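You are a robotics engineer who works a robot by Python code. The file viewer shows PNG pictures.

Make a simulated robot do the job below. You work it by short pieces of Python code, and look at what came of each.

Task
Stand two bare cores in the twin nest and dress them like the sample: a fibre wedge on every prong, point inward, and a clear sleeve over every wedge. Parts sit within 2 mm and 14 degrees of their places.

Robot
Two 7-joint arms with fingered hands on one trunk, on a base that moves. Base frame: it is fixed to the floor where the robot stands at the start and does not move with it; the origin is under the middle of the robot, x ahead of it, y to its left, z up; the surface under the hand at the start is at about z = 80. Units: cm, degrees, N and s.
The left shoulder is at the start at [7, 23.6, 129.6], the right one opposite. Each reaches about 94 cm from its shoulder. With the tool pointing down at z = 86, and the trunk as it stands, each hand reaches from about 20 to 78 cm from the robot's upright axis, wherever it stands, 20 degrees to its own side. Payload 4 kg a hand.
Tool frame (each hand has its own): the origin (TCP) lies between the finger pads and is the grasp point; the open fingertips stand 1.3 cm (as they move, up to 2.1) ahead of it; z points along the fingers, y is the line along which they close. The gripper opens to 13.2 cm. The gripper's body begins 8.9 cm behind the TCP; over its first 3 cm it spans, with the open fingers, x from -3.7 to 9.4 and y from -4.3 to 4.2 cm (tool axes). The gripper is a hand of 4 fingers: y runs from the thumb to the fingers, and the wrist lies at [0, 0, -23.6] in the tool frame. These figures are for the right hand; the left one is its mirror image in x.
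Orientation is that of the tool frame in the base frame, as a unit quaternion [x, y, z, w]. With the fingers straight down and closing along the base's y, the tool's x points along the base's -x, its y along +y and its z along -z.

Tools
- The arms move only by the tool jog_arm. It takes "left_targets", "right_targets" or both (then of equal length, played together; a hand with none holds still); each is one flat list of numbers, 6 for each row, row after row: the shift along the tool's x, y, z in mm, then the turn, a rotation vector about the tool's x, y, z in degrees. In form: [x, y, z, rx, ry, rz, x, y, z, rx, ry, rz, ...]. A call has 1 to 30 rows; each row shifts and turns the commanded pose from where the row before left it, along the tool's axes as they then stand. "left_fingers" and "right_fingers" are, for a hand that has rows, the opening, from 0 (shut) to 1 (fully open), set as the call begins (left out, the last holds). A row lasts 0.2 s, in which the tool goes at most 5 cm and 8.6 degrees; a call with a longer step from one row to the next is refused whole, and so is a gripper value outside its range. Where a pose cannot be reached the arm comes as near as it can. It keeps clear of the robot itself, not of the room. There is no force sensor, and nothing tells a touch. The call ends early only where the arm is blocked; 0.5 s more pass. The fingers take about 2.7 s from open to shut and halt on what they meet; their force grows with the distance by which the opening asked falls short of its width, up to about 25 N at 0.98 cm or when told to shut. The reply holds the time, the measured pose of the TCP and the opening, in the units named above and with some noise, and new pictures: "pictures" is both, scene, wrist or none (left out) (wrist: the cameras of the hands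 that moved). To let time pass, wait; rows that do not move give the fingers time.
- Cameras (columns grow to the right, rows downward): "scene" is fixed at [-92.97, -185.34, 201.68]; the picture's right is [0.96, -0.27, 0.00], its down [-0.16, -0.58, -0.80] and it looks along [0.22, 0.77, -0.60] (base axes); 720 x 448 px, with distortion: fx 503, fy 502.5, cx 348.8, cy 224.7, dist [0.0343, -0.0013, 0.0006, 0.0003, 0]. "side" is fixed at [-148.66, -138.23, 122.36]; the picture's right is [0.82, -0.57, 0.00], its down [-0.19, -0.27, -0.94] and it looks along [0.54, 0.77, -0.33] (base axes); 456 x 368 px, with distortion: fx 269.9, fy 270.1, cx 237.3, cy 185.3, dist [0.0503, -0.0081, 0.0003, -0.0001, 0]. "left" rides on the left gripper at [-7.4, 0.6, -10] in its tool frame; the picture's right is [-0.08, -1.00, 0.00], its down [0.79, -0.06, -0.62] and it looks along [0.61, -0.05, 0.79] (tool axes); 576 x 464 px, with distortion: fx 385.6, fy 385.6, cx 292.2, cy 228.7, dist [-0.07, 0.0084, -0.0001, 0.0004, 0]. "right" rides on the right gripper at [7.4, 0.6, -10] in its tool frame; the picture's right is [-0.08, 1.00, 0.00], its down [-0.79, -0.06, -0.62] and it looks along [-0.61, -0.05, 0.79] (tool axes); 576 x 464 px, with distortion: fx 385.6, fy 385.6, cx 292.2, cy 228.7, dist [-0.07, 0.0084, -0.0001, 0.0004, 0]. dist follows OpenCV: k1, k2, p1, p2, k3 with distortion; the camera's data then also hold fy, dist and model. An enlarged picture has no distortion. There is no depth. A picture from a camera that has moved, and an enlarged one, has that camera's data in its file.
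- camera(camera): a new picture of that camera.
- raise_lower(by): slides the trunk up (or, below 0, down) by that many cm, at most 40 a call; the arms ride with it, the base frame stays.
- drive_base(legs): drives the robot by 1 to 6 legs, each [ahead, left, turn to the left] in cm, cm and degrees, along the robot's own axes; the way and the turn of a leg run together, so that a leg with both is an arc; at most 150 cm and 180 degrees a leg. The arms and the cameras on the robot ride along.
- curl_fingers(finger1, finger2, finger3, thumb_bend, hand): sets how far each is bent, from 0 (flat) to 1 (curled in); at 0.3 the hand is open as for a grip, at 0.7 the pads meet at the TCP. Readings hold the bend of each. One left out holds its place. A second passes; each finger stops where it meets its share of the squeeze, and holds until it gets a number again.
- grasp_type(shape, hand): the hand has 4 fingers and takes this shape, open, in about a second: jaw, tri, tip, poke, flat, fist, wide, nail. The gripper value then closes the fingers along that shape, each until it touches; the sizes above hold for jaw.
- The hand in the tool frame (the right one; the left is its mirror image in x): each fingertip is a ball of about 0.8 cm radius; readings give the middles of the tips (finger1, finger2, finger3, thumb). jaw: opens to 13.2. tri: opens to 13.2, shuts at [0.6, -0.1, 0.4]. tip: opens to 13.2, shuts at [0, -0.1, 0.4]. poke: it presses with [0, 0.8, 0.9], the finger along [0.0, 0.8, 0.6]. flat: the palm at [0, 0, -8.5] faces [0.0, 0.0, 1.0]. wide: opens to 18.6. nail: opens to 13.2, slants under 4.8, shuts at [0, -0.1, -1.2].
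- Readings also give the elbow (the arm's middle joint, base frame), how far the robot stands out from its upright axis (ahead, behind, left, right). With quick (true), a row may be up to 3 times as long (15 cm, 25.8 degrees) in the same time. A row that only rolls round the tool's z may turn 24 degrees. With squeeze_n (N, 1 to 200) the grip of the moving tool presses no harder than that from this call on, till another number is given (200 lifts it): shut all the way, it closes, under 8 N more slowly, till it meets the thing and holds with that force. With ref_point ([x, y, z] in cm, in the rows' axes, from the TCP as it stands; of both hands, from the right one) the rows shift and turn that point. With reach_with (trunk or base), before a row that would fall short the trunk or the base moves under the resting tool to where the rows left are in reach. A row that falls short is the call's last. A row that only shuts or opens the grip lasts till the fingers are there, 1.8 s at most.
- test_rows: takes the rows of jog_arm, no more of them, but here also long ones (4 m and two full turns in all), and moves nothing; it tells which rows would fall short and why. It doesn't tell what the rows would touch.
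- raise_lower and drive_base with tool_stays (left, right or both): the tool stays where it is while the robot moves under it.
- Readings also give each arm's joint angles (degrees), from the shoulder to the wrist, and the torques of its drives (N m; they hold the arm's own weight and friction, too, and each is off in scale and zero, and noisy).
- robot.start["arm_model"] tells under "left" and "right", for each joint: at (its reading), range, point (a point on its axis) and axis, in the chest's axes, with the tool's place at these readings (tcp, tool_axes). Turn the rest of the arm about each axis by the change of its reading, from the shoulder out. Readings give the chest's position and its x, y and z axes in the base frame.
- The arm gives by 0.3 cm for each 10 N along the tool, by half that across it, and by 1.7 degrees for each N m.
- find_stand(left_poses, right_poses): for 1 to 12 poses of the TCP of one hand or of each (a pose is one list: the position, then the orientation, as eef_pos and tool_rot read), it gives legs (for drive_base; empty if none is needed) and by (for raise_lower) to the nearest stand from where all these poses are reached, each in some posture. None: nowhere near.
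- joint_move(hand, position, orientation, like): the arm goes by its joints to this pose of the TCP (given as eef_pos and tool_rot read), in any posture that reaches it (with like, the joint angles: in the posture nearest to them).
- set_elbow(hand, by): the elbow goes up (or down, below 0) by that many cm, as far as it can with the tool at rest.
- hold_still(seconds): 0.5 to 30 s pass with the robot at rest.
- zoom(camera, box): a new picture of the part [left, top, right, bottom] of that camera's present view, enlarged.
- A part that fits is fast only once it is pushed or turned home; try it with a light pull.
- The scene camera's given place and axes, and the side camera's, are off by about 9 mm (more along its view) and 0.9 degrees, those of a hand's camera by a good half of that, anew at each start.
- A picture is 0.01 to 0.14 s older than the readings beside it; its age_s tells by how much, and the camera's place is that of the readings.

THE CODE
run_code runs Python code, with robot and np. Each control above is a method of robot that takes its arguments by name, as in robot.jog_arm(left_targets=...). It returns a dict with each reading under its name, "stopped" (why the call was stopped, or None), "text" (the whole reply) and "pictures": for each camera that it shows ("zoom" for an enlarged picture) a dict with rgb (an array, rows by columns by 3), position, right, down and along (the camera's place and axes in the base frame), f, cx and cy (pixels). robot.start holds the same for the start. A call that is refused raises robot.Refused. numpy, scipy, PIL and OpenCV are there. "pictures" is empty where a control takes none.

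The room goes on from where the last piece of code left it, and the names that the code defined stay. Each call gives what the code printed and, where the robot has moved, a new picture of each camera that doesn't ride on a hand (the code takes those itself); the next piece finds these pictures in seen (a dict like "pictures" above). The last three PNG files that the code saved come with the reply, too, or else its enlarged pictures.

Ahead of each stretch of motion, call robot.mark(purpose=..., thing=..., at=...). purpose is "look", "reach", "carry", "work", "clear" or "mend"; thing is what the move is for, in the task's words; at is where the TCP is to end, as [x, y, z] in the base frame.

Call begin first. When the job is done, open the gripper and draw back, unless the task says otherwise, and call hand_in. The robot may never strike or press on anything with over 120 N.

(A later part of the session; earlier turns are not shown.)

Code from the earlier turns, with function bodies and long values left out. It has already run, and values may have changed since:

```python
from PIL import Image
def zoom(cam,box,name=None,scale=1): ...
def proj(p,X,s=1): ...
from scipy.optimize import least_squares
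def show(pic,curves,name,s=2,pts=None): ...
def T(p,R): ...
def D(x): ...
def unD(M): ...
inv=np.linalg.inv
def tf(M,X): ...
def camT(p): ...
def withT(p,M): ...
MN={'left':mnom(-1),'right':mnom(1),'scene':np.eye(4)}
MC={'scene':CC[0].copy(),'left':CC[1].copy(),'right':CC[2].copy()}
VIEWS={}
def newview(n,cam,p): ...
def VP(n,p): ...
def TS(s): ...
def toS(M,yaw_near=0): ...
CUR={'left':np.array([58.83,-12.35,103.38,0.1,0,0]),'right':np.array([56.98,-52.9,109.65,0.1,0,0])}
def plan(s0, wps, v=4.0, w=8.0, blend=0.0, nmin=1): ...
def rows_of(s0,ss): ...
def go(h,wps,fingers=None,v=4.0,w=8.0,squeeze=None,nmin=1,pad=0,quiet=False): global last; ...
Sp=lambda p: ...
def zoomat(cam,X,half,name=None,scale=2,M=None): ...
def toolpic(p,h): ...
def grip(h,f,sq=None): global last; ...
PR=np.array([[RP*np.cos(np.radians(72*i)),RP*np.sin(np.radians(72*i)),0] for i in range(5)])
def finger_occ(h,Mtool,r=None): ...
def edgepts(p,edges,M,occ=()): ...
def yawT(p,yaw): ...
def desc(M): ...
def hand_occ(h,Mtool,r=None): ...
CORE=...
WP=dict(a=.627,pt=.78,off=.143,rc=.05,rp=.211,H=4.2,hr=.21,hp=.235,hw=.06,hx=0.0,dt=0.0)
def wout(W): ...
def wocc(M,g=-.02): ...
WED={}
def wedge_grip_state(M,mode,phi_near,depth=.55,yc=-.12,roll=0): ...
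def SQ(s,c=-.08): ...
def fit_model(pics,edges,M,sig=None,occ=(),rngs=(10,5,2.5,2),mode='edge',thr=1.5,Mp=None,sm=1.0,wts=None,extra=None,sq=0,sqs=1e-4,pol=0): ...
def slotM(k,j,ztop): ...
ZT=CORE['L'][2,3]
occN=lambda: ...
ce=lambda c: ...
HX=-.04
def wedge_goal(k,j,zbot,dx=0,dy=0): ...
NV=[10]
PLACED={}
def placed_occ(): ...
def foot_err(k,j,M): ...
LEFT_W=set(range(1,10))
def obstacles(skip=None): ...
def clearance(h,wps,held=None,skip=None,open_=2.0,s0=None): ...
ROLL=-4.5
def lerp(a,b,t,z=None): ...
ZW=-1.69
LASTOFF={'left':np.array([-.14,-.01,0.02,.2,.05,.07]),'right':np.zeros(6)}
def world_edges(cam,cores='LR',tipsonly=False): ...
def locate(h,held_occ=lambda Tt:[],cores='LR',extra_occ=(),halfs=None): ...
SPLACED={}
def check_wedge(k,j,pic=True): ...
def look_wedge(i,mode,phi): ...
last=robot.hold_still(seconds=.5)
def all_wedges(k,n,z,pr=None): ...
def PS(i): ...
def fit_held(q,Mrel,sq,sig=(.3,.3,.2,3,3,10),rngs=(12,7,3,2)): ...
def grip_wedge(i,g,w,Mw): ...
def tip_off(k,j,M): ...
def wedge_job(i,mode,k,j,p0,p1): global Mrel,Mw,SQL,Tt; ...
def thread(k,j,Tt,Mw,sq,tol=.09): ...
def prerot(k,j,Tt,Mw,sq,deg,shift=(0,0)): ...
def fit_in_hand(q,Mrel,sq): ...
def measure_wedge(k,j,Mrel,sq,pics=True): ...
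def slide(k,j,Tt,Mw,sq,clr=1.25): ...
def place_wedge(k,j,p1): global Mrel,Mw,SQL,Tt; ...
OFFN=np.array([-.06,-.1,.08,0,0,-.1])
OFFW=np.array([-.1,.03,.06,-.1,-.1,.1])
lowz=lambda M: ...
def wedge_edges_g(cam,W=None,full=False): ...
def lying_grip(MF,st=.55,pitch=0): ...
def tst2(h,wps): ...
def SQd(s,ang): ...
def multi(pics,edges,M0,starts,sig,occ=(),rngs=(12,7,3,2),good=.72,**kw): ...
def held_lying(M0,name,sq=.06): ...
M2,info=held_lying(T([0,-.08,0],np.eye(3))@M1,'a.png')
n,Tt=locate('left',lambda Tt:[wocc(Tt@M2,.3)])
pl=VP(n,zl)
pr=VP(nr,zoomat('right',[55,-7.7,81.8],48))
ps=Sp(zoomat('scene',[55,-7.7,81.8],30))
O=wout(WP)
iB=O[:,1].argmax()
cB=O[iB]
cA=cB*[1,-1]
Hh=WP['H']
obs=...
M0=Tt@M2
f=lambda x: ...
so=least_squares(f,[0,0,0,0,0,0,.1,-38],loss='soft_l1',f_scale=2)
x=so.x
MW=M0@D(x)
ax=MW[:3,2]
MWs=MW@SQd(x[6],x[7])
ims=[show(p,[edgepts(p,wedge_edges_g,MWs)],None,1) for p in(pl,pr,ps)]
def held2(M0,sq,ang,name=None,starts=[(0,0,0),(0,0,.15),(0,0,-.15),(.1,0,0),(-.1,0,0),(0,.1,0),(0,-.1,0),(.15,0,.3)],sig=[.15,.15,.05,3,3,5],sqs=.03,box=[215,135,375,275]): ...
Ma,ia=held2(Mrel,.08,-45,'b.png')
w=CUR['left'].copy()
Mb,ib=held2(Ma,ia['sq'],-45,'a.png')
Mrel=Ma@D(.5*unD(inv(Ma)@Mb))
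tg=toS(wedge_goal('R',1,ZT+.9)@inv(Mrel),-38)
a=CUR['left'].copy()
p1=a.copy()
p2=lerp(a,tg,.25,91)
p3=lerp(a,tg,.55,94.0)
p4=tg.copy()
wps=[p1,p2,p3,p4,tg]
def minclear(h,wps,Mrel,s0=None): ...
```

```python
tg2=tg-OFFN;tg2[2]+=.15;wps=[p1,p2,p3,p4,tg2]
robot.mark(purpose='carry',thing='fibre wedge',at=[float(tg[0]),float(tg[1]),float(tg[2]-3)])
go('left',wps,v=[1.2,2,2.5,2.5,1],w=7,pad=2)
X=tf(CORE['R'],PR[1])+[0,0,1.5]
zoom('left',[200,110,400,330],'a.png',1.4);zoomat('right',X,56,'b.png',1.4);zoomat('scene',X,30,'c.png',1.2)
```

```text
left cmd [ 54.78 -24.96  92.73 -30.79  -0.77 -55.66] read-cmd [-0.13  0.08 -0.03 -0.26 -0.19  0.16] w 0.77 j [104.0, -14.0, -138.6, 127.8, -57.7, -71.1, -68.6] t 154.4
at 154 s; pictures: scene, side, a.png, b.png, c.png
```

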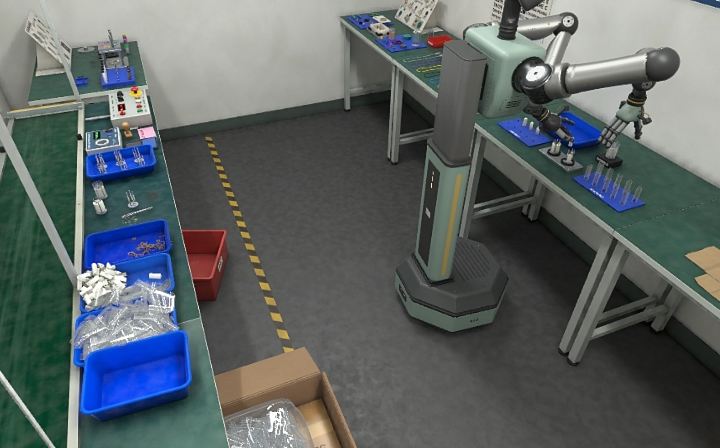

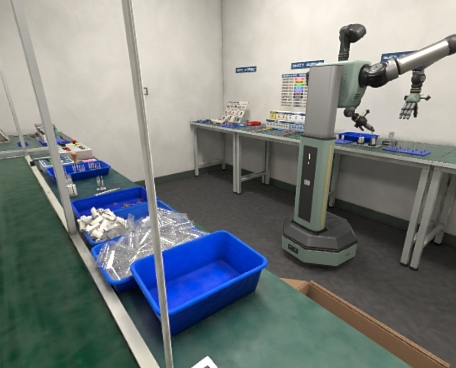

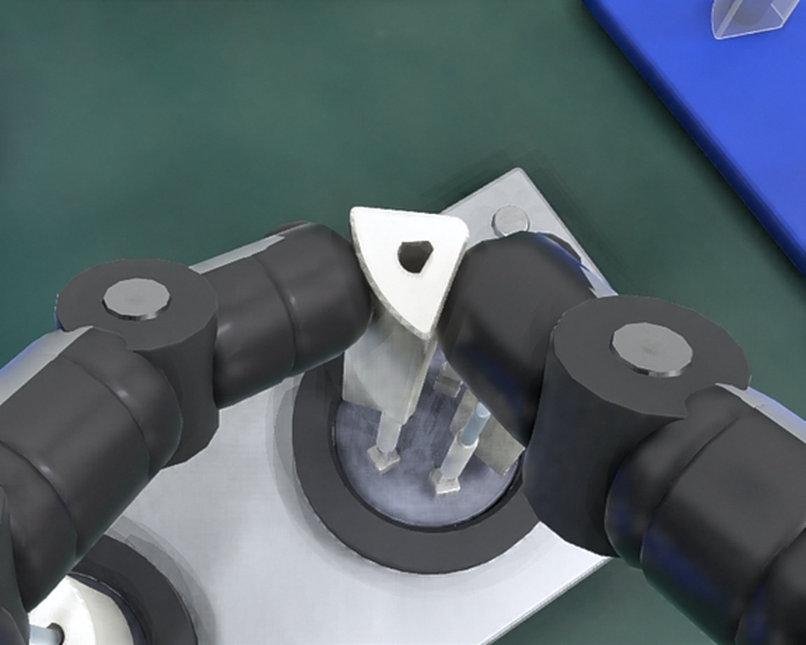

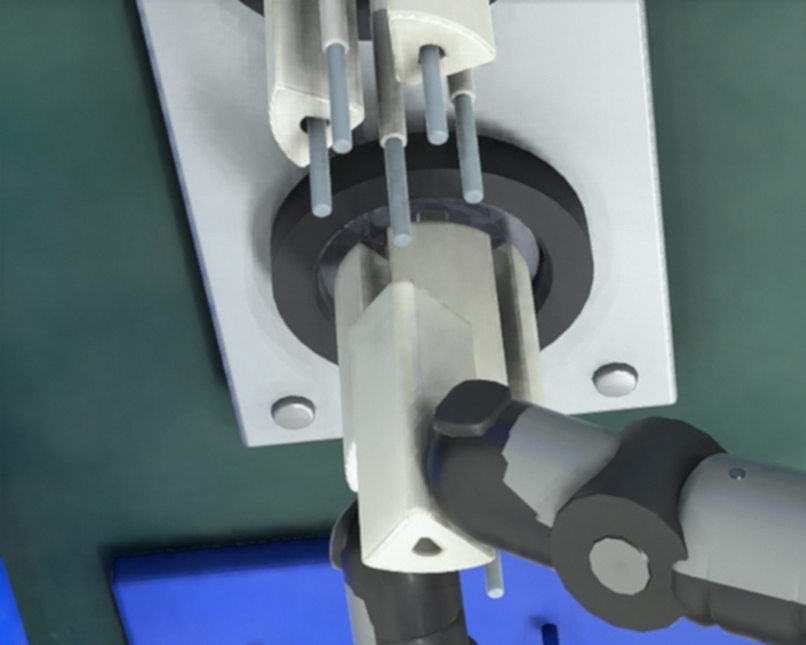

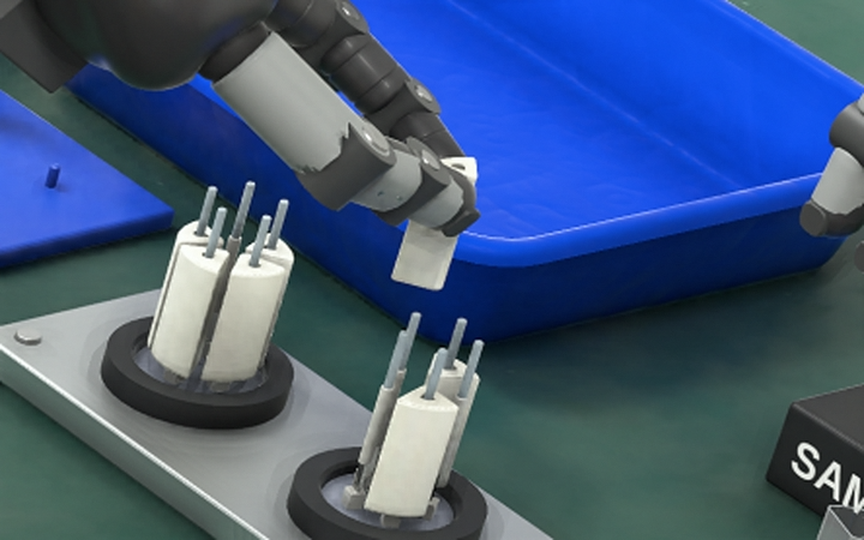

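```python
def local_scene(X,half,occ):
    p=Sp(zoomat('scene',X,half));p['sm']=2.0;p['rs']=1
    E=lambda c:world_edges(c,'LR')
    M,info=fit_model([p],E,np.eye(4),sig=[.3,.3,.3,1e-4,1e-4,1e-4],occ=occ,rngs=(8,5,3),thr=1)
    q=withT(p,inv(M)@camT(p));q['sm']=2.0;return q,M[:3,3],info
def measure2(k,j,Mrel,sq,ang,name='a.png'):
    Tt=TS(CUR['left']+LASTOFF['left']);lo=hand_occ('left',Tt);M=Tt@Mrel
    nr,_=locate('right',cores='',extra_occ=lo+[wocc(M,.15)])
    p3=VP(nr,zoomat('right',tf(CORE[k],PR[j])+[0,0,1.2],52));p3['sm']=1.5
    Mc,ic=fit_model([p3],ce,CORE[k],sig=[.05,.05,.002,.01,.01,1.5],occ=[wocc(M,.15)]+lo+placed_occ(),rngs=(8,4,2))
    print('core by right',(desc(Mc)-desc(CORE[k]))[:4],ic['inl'])
    p3=withT(p3,CORE[k]@inv(Mc)@camT(p3)) if abs(desc(Mc)[3]-desc(CORE[k])[3])<.05 else withT(p3,T(tf(CORE[k],PR[j])-tf(Mc,PR[j]),np.eye(3))@camT(p3));p3['sm']=1.5
    n,Tt=locate('left',lambda Tt:[wocc(Tt@Mrel,.1)]);lo=hand_occ('left',Tt);M=Tt@Mrel
    p1=VP(n,zoom('left',[215,140,385,300]));p1['rs']=.8
    ps,off,i_=local_scene(tf(CORE[k],PR[j])+[0,0,-1],26,lo+[wocc(M,.15)]+placed_occ());print('scene off',off.round(2),i_['inl'])
    R_=yawT([0,0,0],ang);E=lambda c:(lambda P,t:(tf(inv(R_),P),t@R_[:3,:3]))(*wedge_edges_g(tf(R_,c)))
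    oc=finger_occ('left',Tt)+occN()+placed_occ()
    Mq,info=multi([p1,p3,ps],E,M@R_,[(0,0,0),(0,0,.2),(0,0,-.2),(.1,0,0),(-.1,0,0)],[.15,.15,.2,3,3,5],oc,sq=sq,sqs=.02,rngs=(10,6,3,2),good=.6,thr=1,wts=[.7,1,.7])
    ims=[show(p,[edgepts(p,E,Mq@SQ(info['sq']),oc),edgepts(p,ce,CORE[k],lo+[wocc(M,.05)]+placed_occ())],None,1) for p in(p1,p3,ps)]
    Image.fromarray(np.hstack([i[:450] for i in ims])).save(name)
    M=Mq@inv(R_);Rr=inv(slotM(k,j,ZT))@M
    print('foot',tf(Rr,[HX,0,-WP['H']-.03]).round(3),'yaw,lean',desc(Rr)[3:].round(1),info,'slip',unD(inv(Mrel)@inv(Tt)@M).round(2))
    return Tt,M,info['sq']
Tt,Mw,SQL=measure2('R',1,Mrel,.09,-45)
```

```text
R81 fit 0.51 299 tool-cmd [ 0.05 -0.15 -0.09  0.01  0.17 -0.18]
core by right [ 0.009 -0.001  0.    -0.026] 0.54
L82 fit 0.21 58 tool-cmd [-0.2  -0.03 -0.07 -0.33  0.06  0.3 ]
scene off [-0.34 -0.44  0.29] 0.62
foot [ 0.12  -0.023  1.148] yaw,lean [0.5 0.6 3.2] {'med': 0.12, 'inl': 0.28, 'n': 85, 'per': [0.36, 0.2, 0.29], 'sq': 0.072} slip [ 0.09  0.07  0.25 -3.6   0.82  0.85]
at 154 s; pictures: a.png
```

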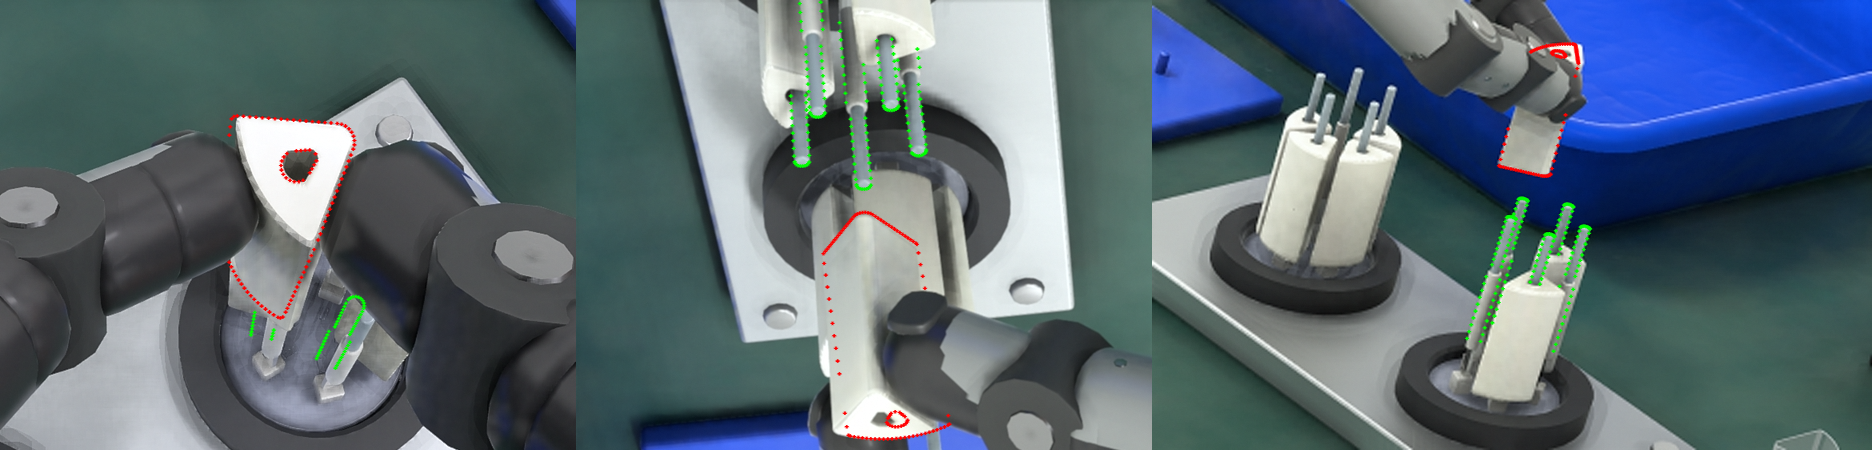

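```python
def locate_wide(h,held_occ,offs):
    keep=LASTOFF[h].copy();res=[]
    full=robot.camera(camera=h)['pictures'][h];NV[0]+=1;n=h[0].upper()+str(NV[0]);newview(n,h,full)
    T00=TS(CUR[h]+keep);cam=lambda Tt:Tt@MN[h]@D(MC[h]);p=withT(full,cam(T00));H,W_=full['rgb'].shape[:2];zs=[]
    for k in'LR':
        X=CORE[k][:3,3]+[0,0,-5];dep=(X-p['position'])@p['along'];uv=proj(p,X)[0];half=5.5*p['f']/dep;hv=half*H/W_
        u=np.clip(uv[0],half,W_-half);v=np.clip(uv[1],hv,H-hv);zs.append(zoom(h,[round(u-half),round(v-hv),round(u+half),round(v+hv)]))
    for o in offs:
        T0=T(o,np.eye(3))@T00;pics=[withT(z,cam(T0)) for z in zs];occ=hand_occ(h,T0)+held_occ(T0)+placed_occ();Ti=inv(T0)
        def E(c):
            P,t=world_edges(tf(T0,c),'LR',tipsonly=bool(SPLACED));return tf(Ti,P),t@T0[:3,:3]
        M,info=fit_model(pics,E,T0,sig=[.25,.25,.25,.25,.25,.25],occ=occ,rngs=(10,6,3,2),thr=1)
        res.append((info['inl'],T0@inv(M)@T0,info))
    inl,Tt,info=max(res,key=lambda r:r[0]);VIEWS[n]['d']=unD(inv(VIEWS[n]['Tr'])@Tt);o=toS(Tt,CUR[h][3])-CUR[h];print(n,info,o.round(2),[r[0] for r in res])
    if inl>.3: LASTOFF[h]=o
    occ=hand_occ(h,Tt)+held_occ(Tt)+placed_occ();pics=[withT(z,cam(Tt)) for z in zs]
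    Image.fromarray(np.hstack([show(q,[edgepts(q,lambda c:world_edges(c),np.eye(4),occ)],None,1.3)[:590] for q in pics])).save('a.png')
    return n,Tt
n,Tt=locate_wide('left',lambda Tt:[wocc(Tt@Mrel,.1)],[(x,y,0) for x in(-.3,0,.3) for y in(-.3,0,.3)])
```

```text
L83 {'med': 0.21, 'inl': 0.56, 'n': 181, 'per': [0.54, 0.57], 'sq': -0.0} [ 0.02  0.02  0.06 -0.33 -0.45  0.29] [0.14, 0.15, 0.17, 0.16, 0.15, 0.24, 0.16, 0.52, 0.56]
at 154 s; pictures: a.png
```

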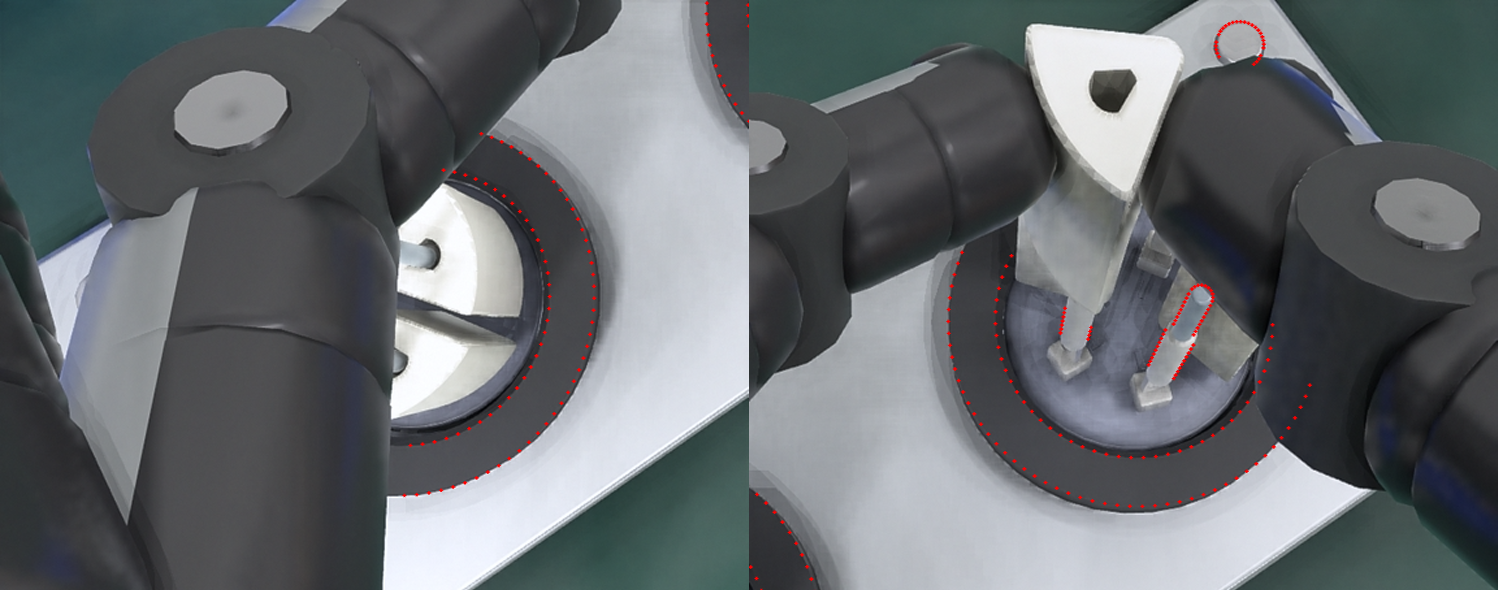

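```python
Tt,Mw,SQL=measure2('R',1,Mrel,.09,-45)
```

```text
R84 fit 0.51 302 tool-cmd [ 0.05 -0.16 -0.1   0.    0.17 -0.21]
core by right [ 0.01  -0.009  0.    -0.042] 0.58
L85 fit 0.49 125 tool-cmd [-0.01  0.09  0.1  -0.24 -0.18 -0.03]
scene off [-0.34 -0.44  0.29] 0.62
foot [ 0.167 -0.023  1.122] yaw,lean [-1.3  0.2 -0.4] {'med': 0.13, 'inl': 0.49, 'n': 144, 'per': [0.47, 0.47, 0.53], 'sq': 0.082} slip [ 0.    0.01  0.05  0.39  0.4  -1.14]
at 154 s; pictures: a.png
```

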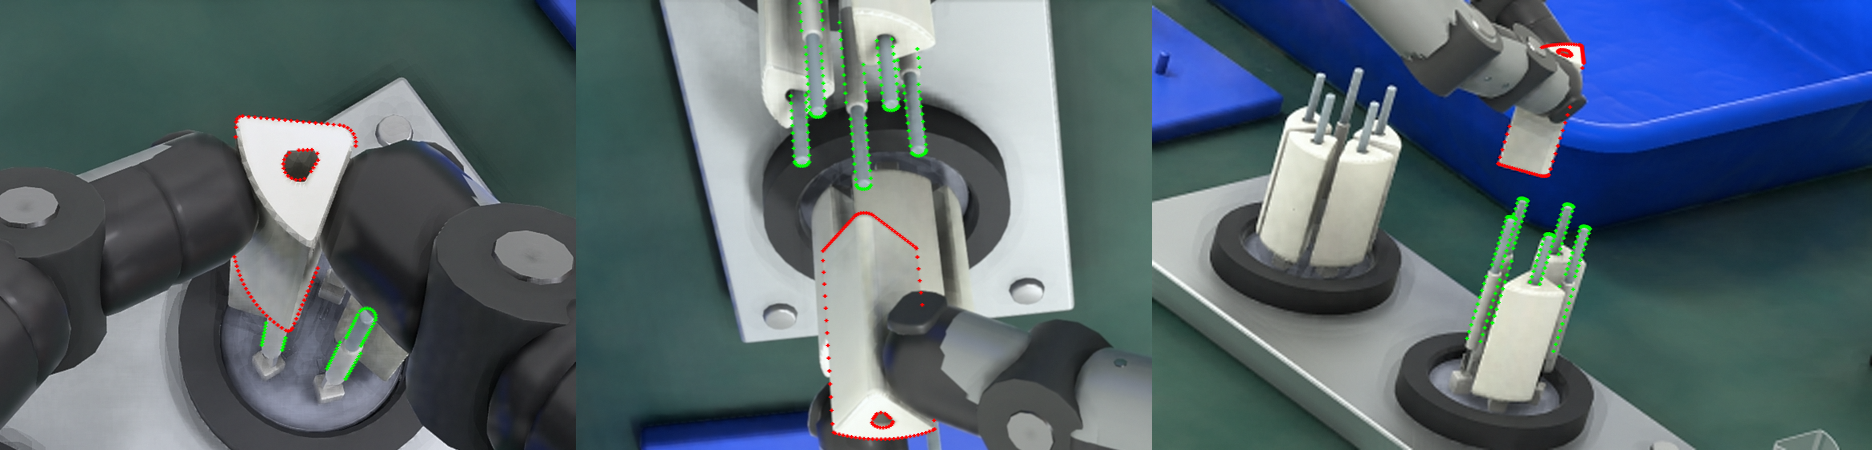

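```python
Mrel=inv(Tt)@Mw
e,hb=foot_err('R',1,Mw);w=CUR['left'].copy();w[:3]-=e;w[2]-=hb-.3
go('left',[w],v=.3,pad=1)
Tt,Mw,SQL=measure2('R',1,Mrel,SQL,-45)
```

```text
left cmd [ 54.77 -25.13  91.9  -30.79  -0.77 -55.66] read-cmd [ 0.01  0.14 -0.1  -0.17 -0.18 -0.01] w 0.77 j [101.4, -10.2, -137.7, 127.0, -53.8, -72.5, -76.9] t 155.6
R86 fit 0.5 290 tool-cmd [ 0.09 -0.13 -0.11  0.01  0.14 -0.25]
core by right [ 0.013 -0.011  0.     0.034] 0.61
L87 fit 0.55 140 tool-cmd [-0.03  0.11  0.1  -0.14 -0.14 -0.14]
scene off [-0.33 -0.43  0.28] 0.64
foot [ 0.018 -0.013  0.293] yaw,lean [-1.4  0.4 -0.2] {'med': 0.17, 'inl': 0.47, 'n': 141, 'per': [0.59, 0.42, 0.43], 'sq': 0.081} slip [ 0.01 -0.01 -0.01 -0.12  0.13 -0.2 ]
at 156 s; pictures: scene, side, a.png
```

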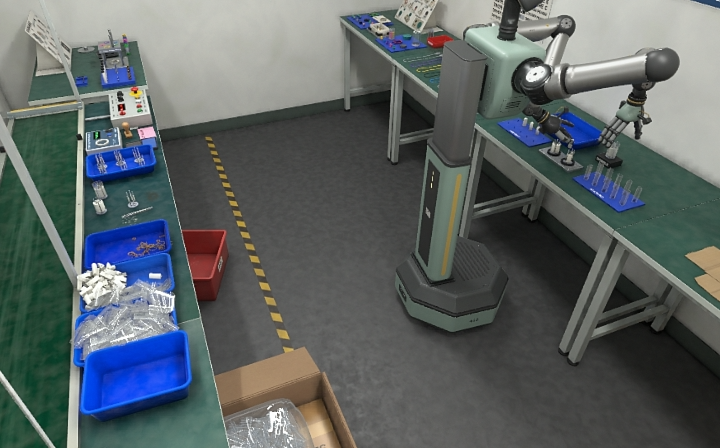

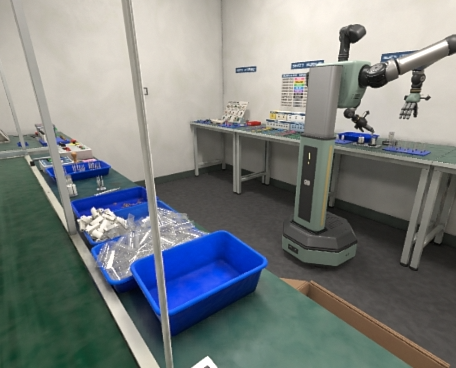

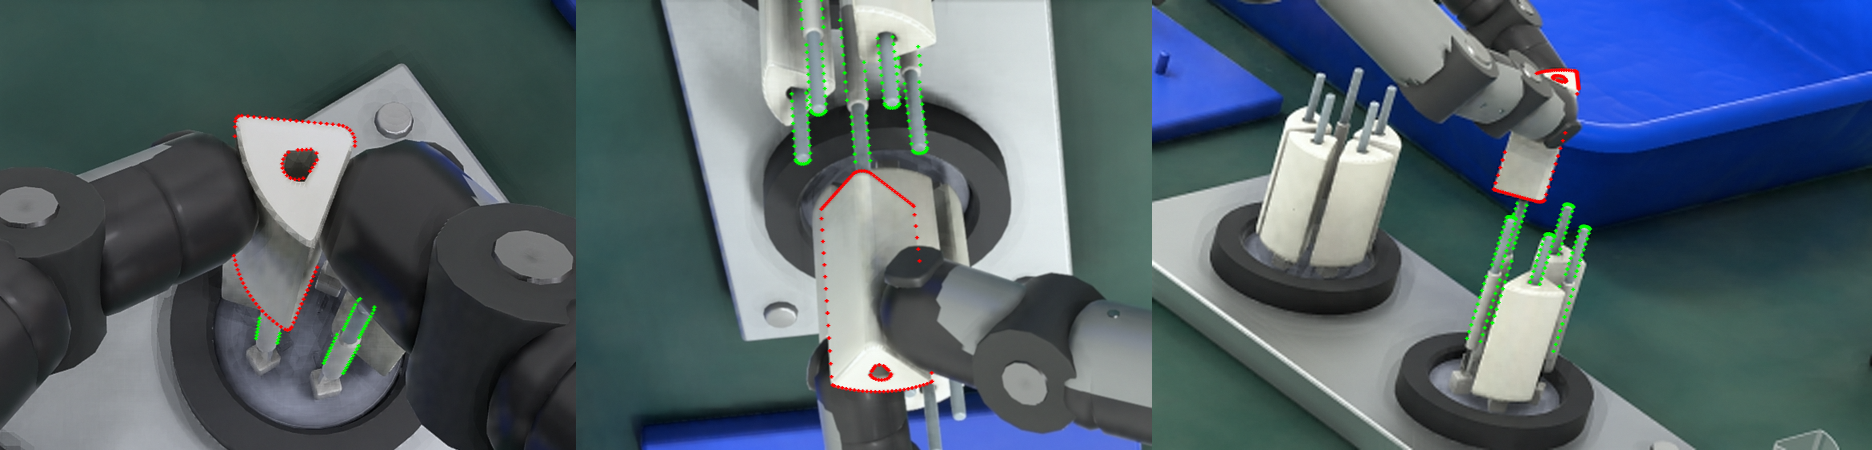

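```python
Mrel=inv(Tt)@Mw
e,hb=foot_err('R',1,Mw);w=CUR['left'].copy();w[:3]-=e*.5;w[2]-=hb+.55
go('left',[w],v=.2,pad=1)
Tt,Mw,SQL=measure2('R',1,Mrel,SQL,-45)
print(tf(Tt,last['left_fingertips']).round(2))
```

```text
left cmd [ 54.76 -25.14  91.06 -30.79  -0.77 -55.66] read-cmd [-0.04  0.12  0.03 -0.3  -0.2   0.11] w 0.77 j [100.2, -9.5, -139.3, 125.9, -47.3, -73.5, -83.2] t 157.3
R88 fit 0.5 267 tool-cmd [ 0.08 -0.14 -0.11 -0.01  0.11 -0.21]
core by right [ 0.014 -0.01   0.     0.079] 0.62
L89 fit 0.58 133 tool-cmd [ 0.01  0.12  0.18 -0.18 -0.16 -0.19]
scene off [-0.31 -0.4   0.26] 0.61
foot [ 0.017 -0.043 -0.473] yaw,lean [-1.6  0.4 -0.1] {'med': 0.19, 'inl': 0.43, 'n': 127, 'per': [0.54, 0.47, 0.28], 'sq': 0.09} slip [-0.   -0.   -0.    0.02 -0.09 -0.13]
[[ 60.36 -17.45  93.55]
 [ 55.69 -24.4   90.97]
 [ 58.09 -16.1   89.8 ]
 [ 54.37 -26.29  91.05]]
at 157 s; pictures: scene, side, a.png
```

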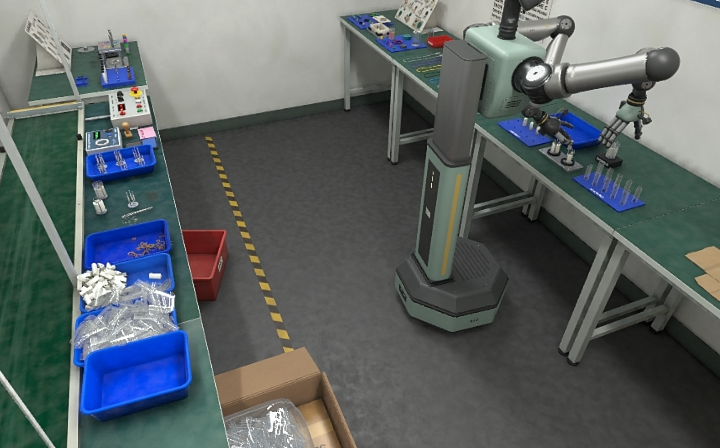

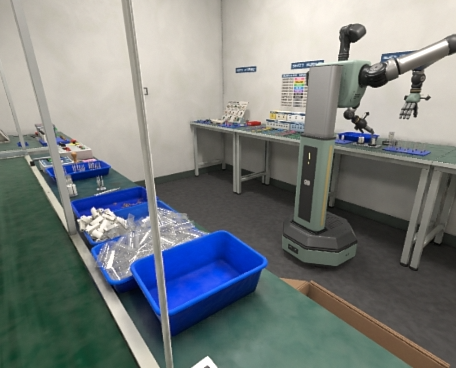

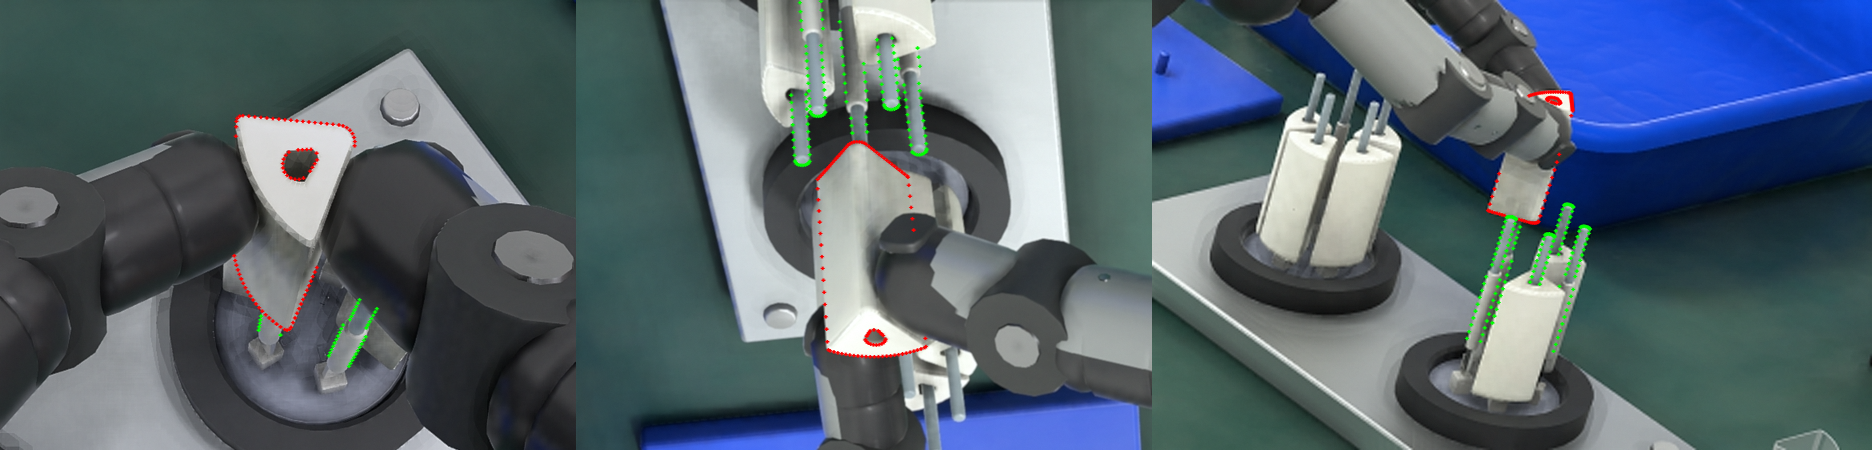

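```python
Mrel=inv(Tt)@Mw
e=tf(Mw,[HX,0,-2.6])-tf(CORE['R'],PR[1]);e[2]=0;print(e)
w0=CUR['left'].copy();w0[:3]-=e*.7;w0[2]-=.6;w=w0.copy();w[2]=CUR['left'][2]-1.55
print(tst2('left',[w]))
go('left',[w0,w],v=.4,pad=1)
Tt,Mw,SQL=measure2('R',1,Mrel,SQL,-45)
print(tf(Tt,last['left_fingertips']).round(2))
```

```text
[0.045 0.029 0.   ]
every row is in reach
left cmd [ 54.73 -25.16  89.51 -30.79  -0.77 -55.66] read-cmd [-0.01  0.07  0.13 -0.17 -0.18 -0.01] w 0.77 j [99.3, -10.8, -142.2, 124.1, -41.4, -74.2, -86.8] t 158.8
R90 fit 0.46 218 tool-cmd [ 0.07 -0.14 -0.1  -0.01  0.12 -0.19]
core by right [ 0.013 -0.011  0.    -0.192] 0.46
L91 fit 0.23 52 tool-cmd [-0.    0.12  0.09 -0.22  0.07 -0.17]
scene off [-0.23 -0.31  0.19] 0.62
foot [ 0.025 -0.001 -2.141] yaw,lean [-2.2  0.3 -0.6] {'med': 0.15, 'inl': 0.36, 'n': 95, 'per': [0.55, 0.5, 0.04], 'sq': 0.065} slip [ 0.02 -0.03 -0.03  0.34 -0.18 -0.49]
[[ 60.34 -17.48  91.88]
 [ 55.65 -24.42  89.32]
 [ 58.07 -16.13  88.13]
 [ 54.33 -26.31  89.42]]
at 159 s; pictures: scene, side, a.png
```

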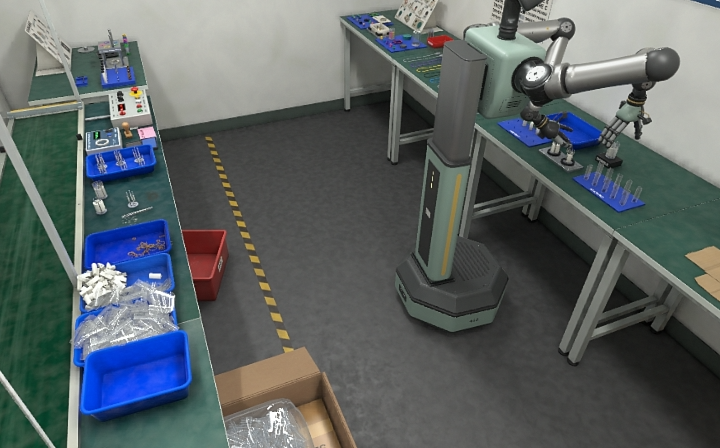

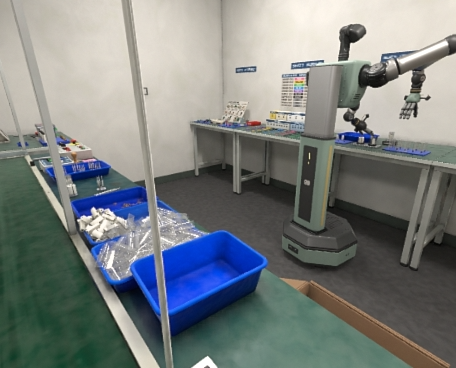

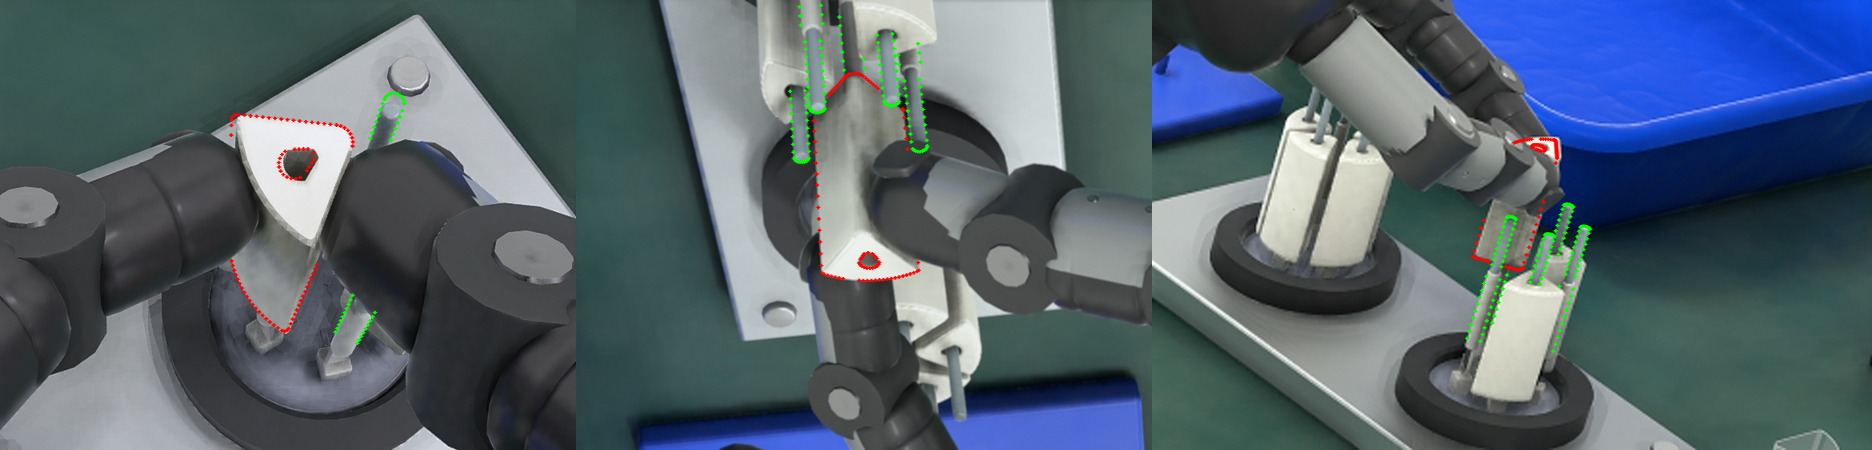

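```python
robot.mark(purpose='clear',thing='fibre wedge',at=[float(x) for x in CUR['left'][:3]+[0,0,1.2]])
grip('left',.165)
X=CORE['R'][:3,3]+[0,0,-2]
zl=zoomat('left',X,80,'a.png',1.3);zr=zoomat('right',X,52,'b.png',1.3);zs=zoomat('scene',X,26,'c.png',1.1)
```

```text
left width 2.22 tips [-0.04, 1.9, 0.5] [0.06, -2.09, 0.27] None t 160.5
at 161 s; pictures: scene, side, a.png, b.png, c.png
```

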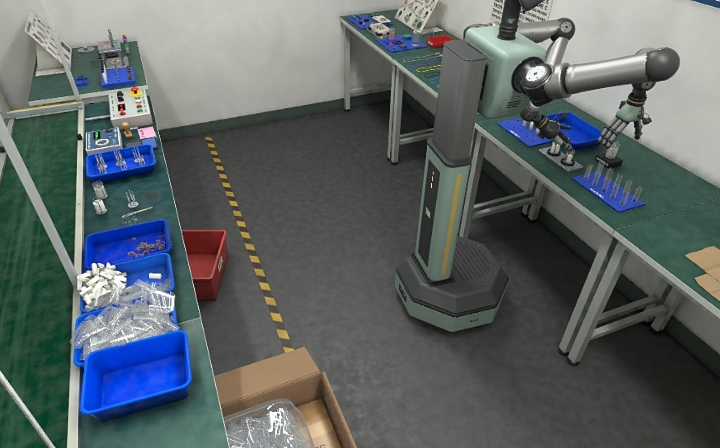

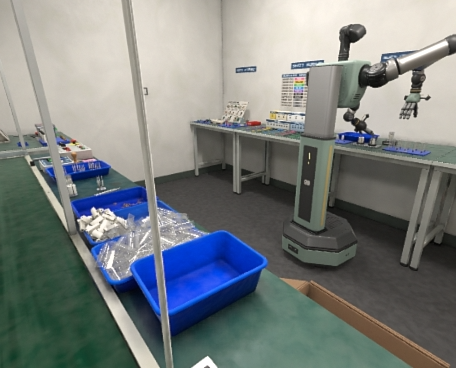

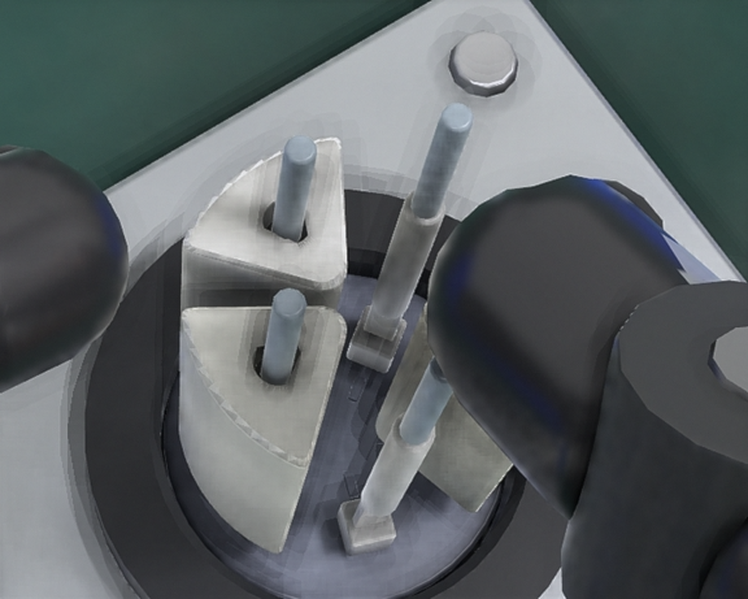

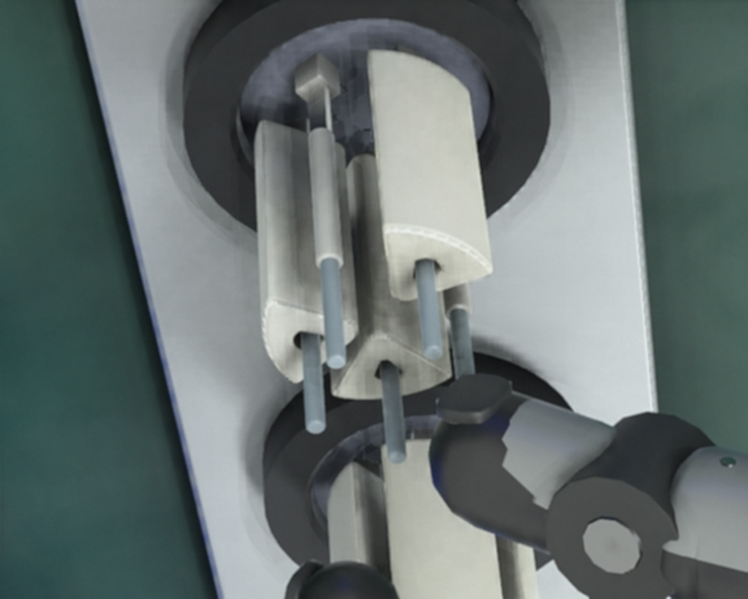

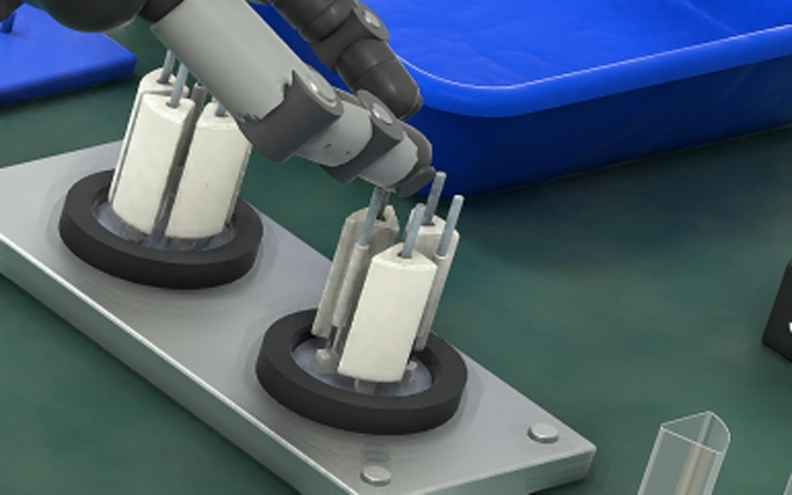

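```python
PLACED[('R',1)]=slotM('R',1,ZT+ZW)@T([-HX,0,0],np.eye(3))
n,Tt=locate_wide('left',lambda Tt:[],[(0,0,0),(.1,.1,0),(-.1,.1,0),(.1,-.1,0),(-.1,-.1,0)])
all_wedges('R',n,zl)
d,inl=check_wedge('R',1)
SQN=2.5;DEP=.5
print({i:desc(WED[i]) for i in LEFT_W})
g=wedge_grip_state(WED[8],0,113,DEP,-.06,ROLL);print(g)
hv=g-OFFW;hv[2]+=2.1
a=CUR['left'].copy();a[2]+=1.2;b=lerp(a,hv,.12,a[2]+1.6);c=lerp(a,hv,.9,90.3);c[3:]=hv[3:]
print(clearance('left',[b,c,hv],s0=a),tst2('left',[a,b,c,hv]))
```

```text
L92 {'med': 0.19, 'inl': 0.62, 'n': 267, 'per': [0.65, 0.61], 'sq': 0.0} [ 0.04  0.05  0.12 -0.03  0.06 -0.11] [0.6, 0.34, 0.5, 0.62, 0.61]
('R', 0) [  0.02  -0.03  -1.67 -11.6   -0.02   0.28] 0.7 51
('R', 3) [-0.03  0.   -1.73  0.68 -0.33 -0.01] 0.9 35
('R', 1) [-0.04 -0.05 -1.73  5.38  0.48 -0.13] 0.77 75
L93 fit 0.57 126 tool-cmd [ 0.04  0.04  0.12 -0.11 -0.01 -0.05]
  core [ 0.   -0.01 -0.01  0.05 -0.02  0.23] 0.72
SEATED ('R', 1) [-0.02 -0.05 -1.7   5.2   0.19 -0.11] 0.84
{7: array([  56.375,   10.397,   84.994, -122.55 ,    0.   ,   -0.   ]), 8: array([ 56.885,   5.441,  84.995, 112.505,   0.   ,   0.   ]), 9: array([ 57.384,   0.46 ,  84.995, 113.723,   0.   ,   0.   ])}
[56.911  5.38  84.918 22.505 -4.5    0.   ]
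(np.float64(0.64), 'coreL', 9, [54.7, -24.9, 90.8, -30.4]) every row is in reach
at 161 s; pictures: scene, side, a.png, c.png
```

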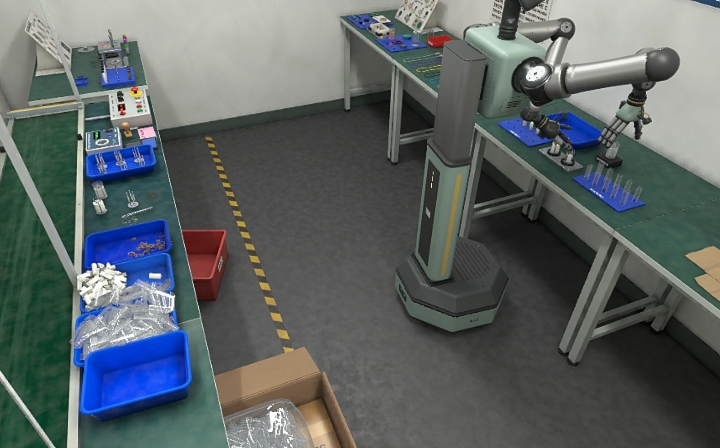

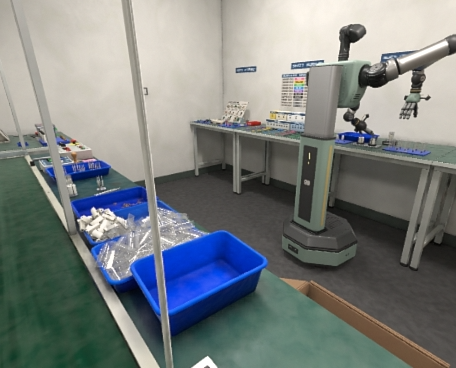

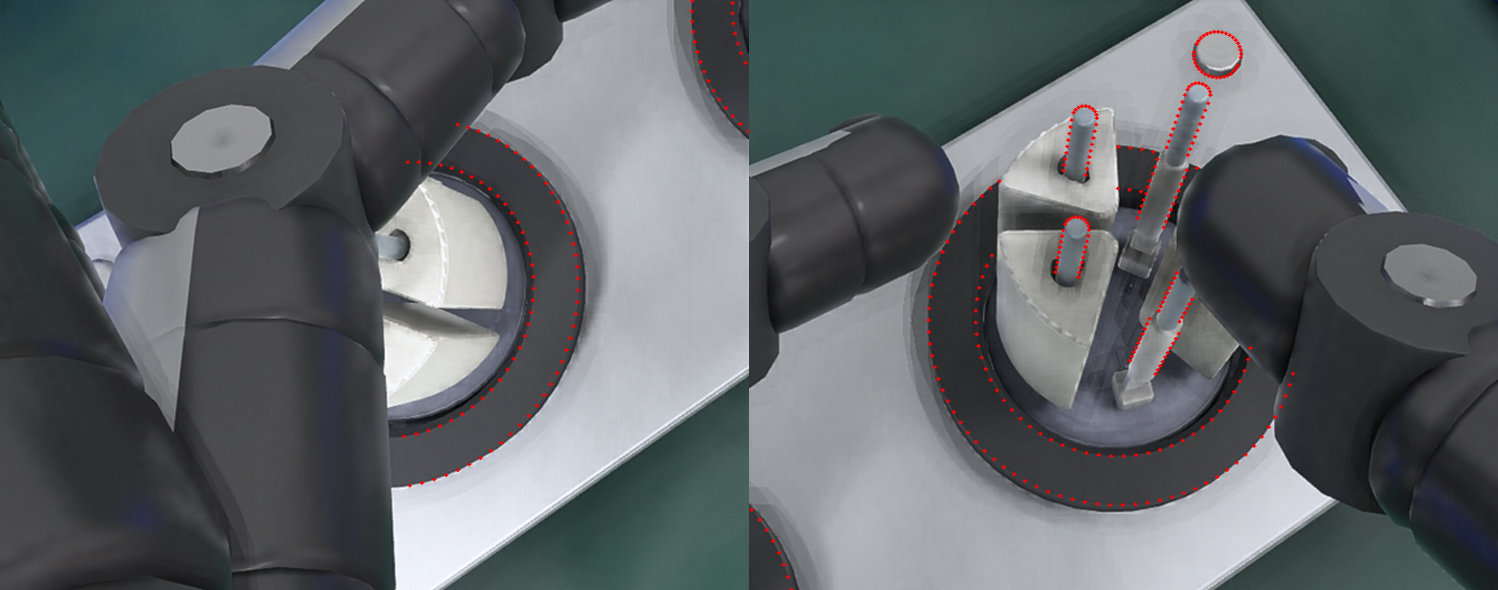

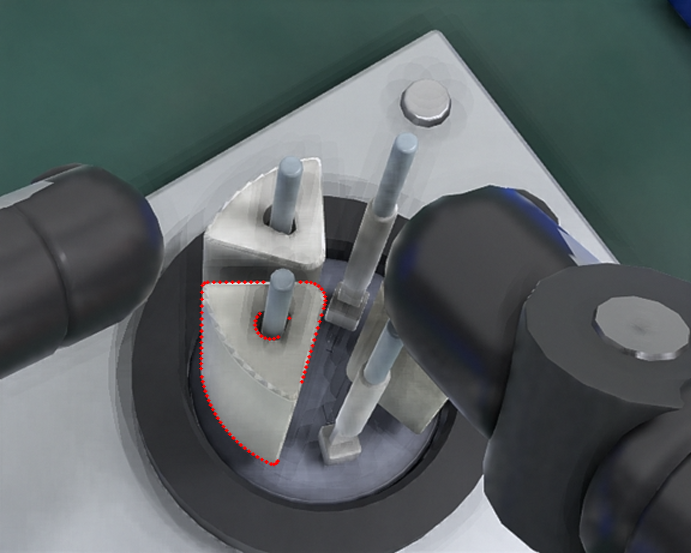

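```python
def approach_wedge(i,mode,phi,rise=1.2,r2=.8):
    g=wedge_grip_state(WED[i],mode,phi,DEP,-.06,ROLL);hv=g-OFFW;hv[2]+=2.1
    a=CUR['left'].copy();a[2]+=rise;b=lerp(a,hv,.12,a[2]+r2);c=lerp(a,hv,.9,90.3);c[3:]=hv[3:]
    wps=[a,b,c,hv];cl=clearance('left',wps[1:],s0=a);print('clear',cl,tst2('left',wps));assert cl[0]>.25
    robot.mark(purpose='reach',thing='fibre wedge',at=[float(x) for x in g[:3]])
    go('left',wps,v=[1.0,3,4,2],pad=1,fingers=.165)
    return look_wedge(i,mode,phi)
g,w,Mw=approach_wedge(8,0,113,2.0,1.5)
Mrel,SQL,ok=grip_wedge(8,g,w,Mw);print(last['left_grip_width'],last['left_fingertips'],tf(inv(Mrel),np.array(last['left_fingertips'])[[1,3]]))
```

```text
clear (np.float64(0.79), 'w8', 1, [57.0, 5.3, 87.0, 22.6]) every row is in reach
left cmd [57.01  5.35 86.96 22.6  -4.4  -0.1 ] read-cmd [ 0.15  0.12  0.19  0.01 -0.14  0.01] w 2.24 j [100.4, 40.8, -124.7, 110.6, -65.5, -2.4, -90.3] t 164.8
wedge 8 [ 0.189 -0.038 -0.121 -0.521] 0.72
clear (np.float64(0.12), 'w9', 3, [57.0, 5.3, 84.7, 21.9])
before closing [ 0.09  0.01 -0.11] 0.71
left width 1.28 tips [0.02, 1.22, 0.5] [0.02, -1.78, 0.3] None t 167.2
in hand [-0.24 -0.12  0.06  0.02 -3.79  0.62] [-0.03 -0.15 -0.26] 0.71 0.049
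1.28 [[-2.28, 9.87, -1.0], [0.02, 1.22, 0.5], [2.24, 9.73, -0.7], [0.02, -1.78, 0.3]] [[ 1.377  0.029 -0.741]
 [-1.625  0.071 -0.578]]
at 167 s; pictures: scene, side, b.png
```

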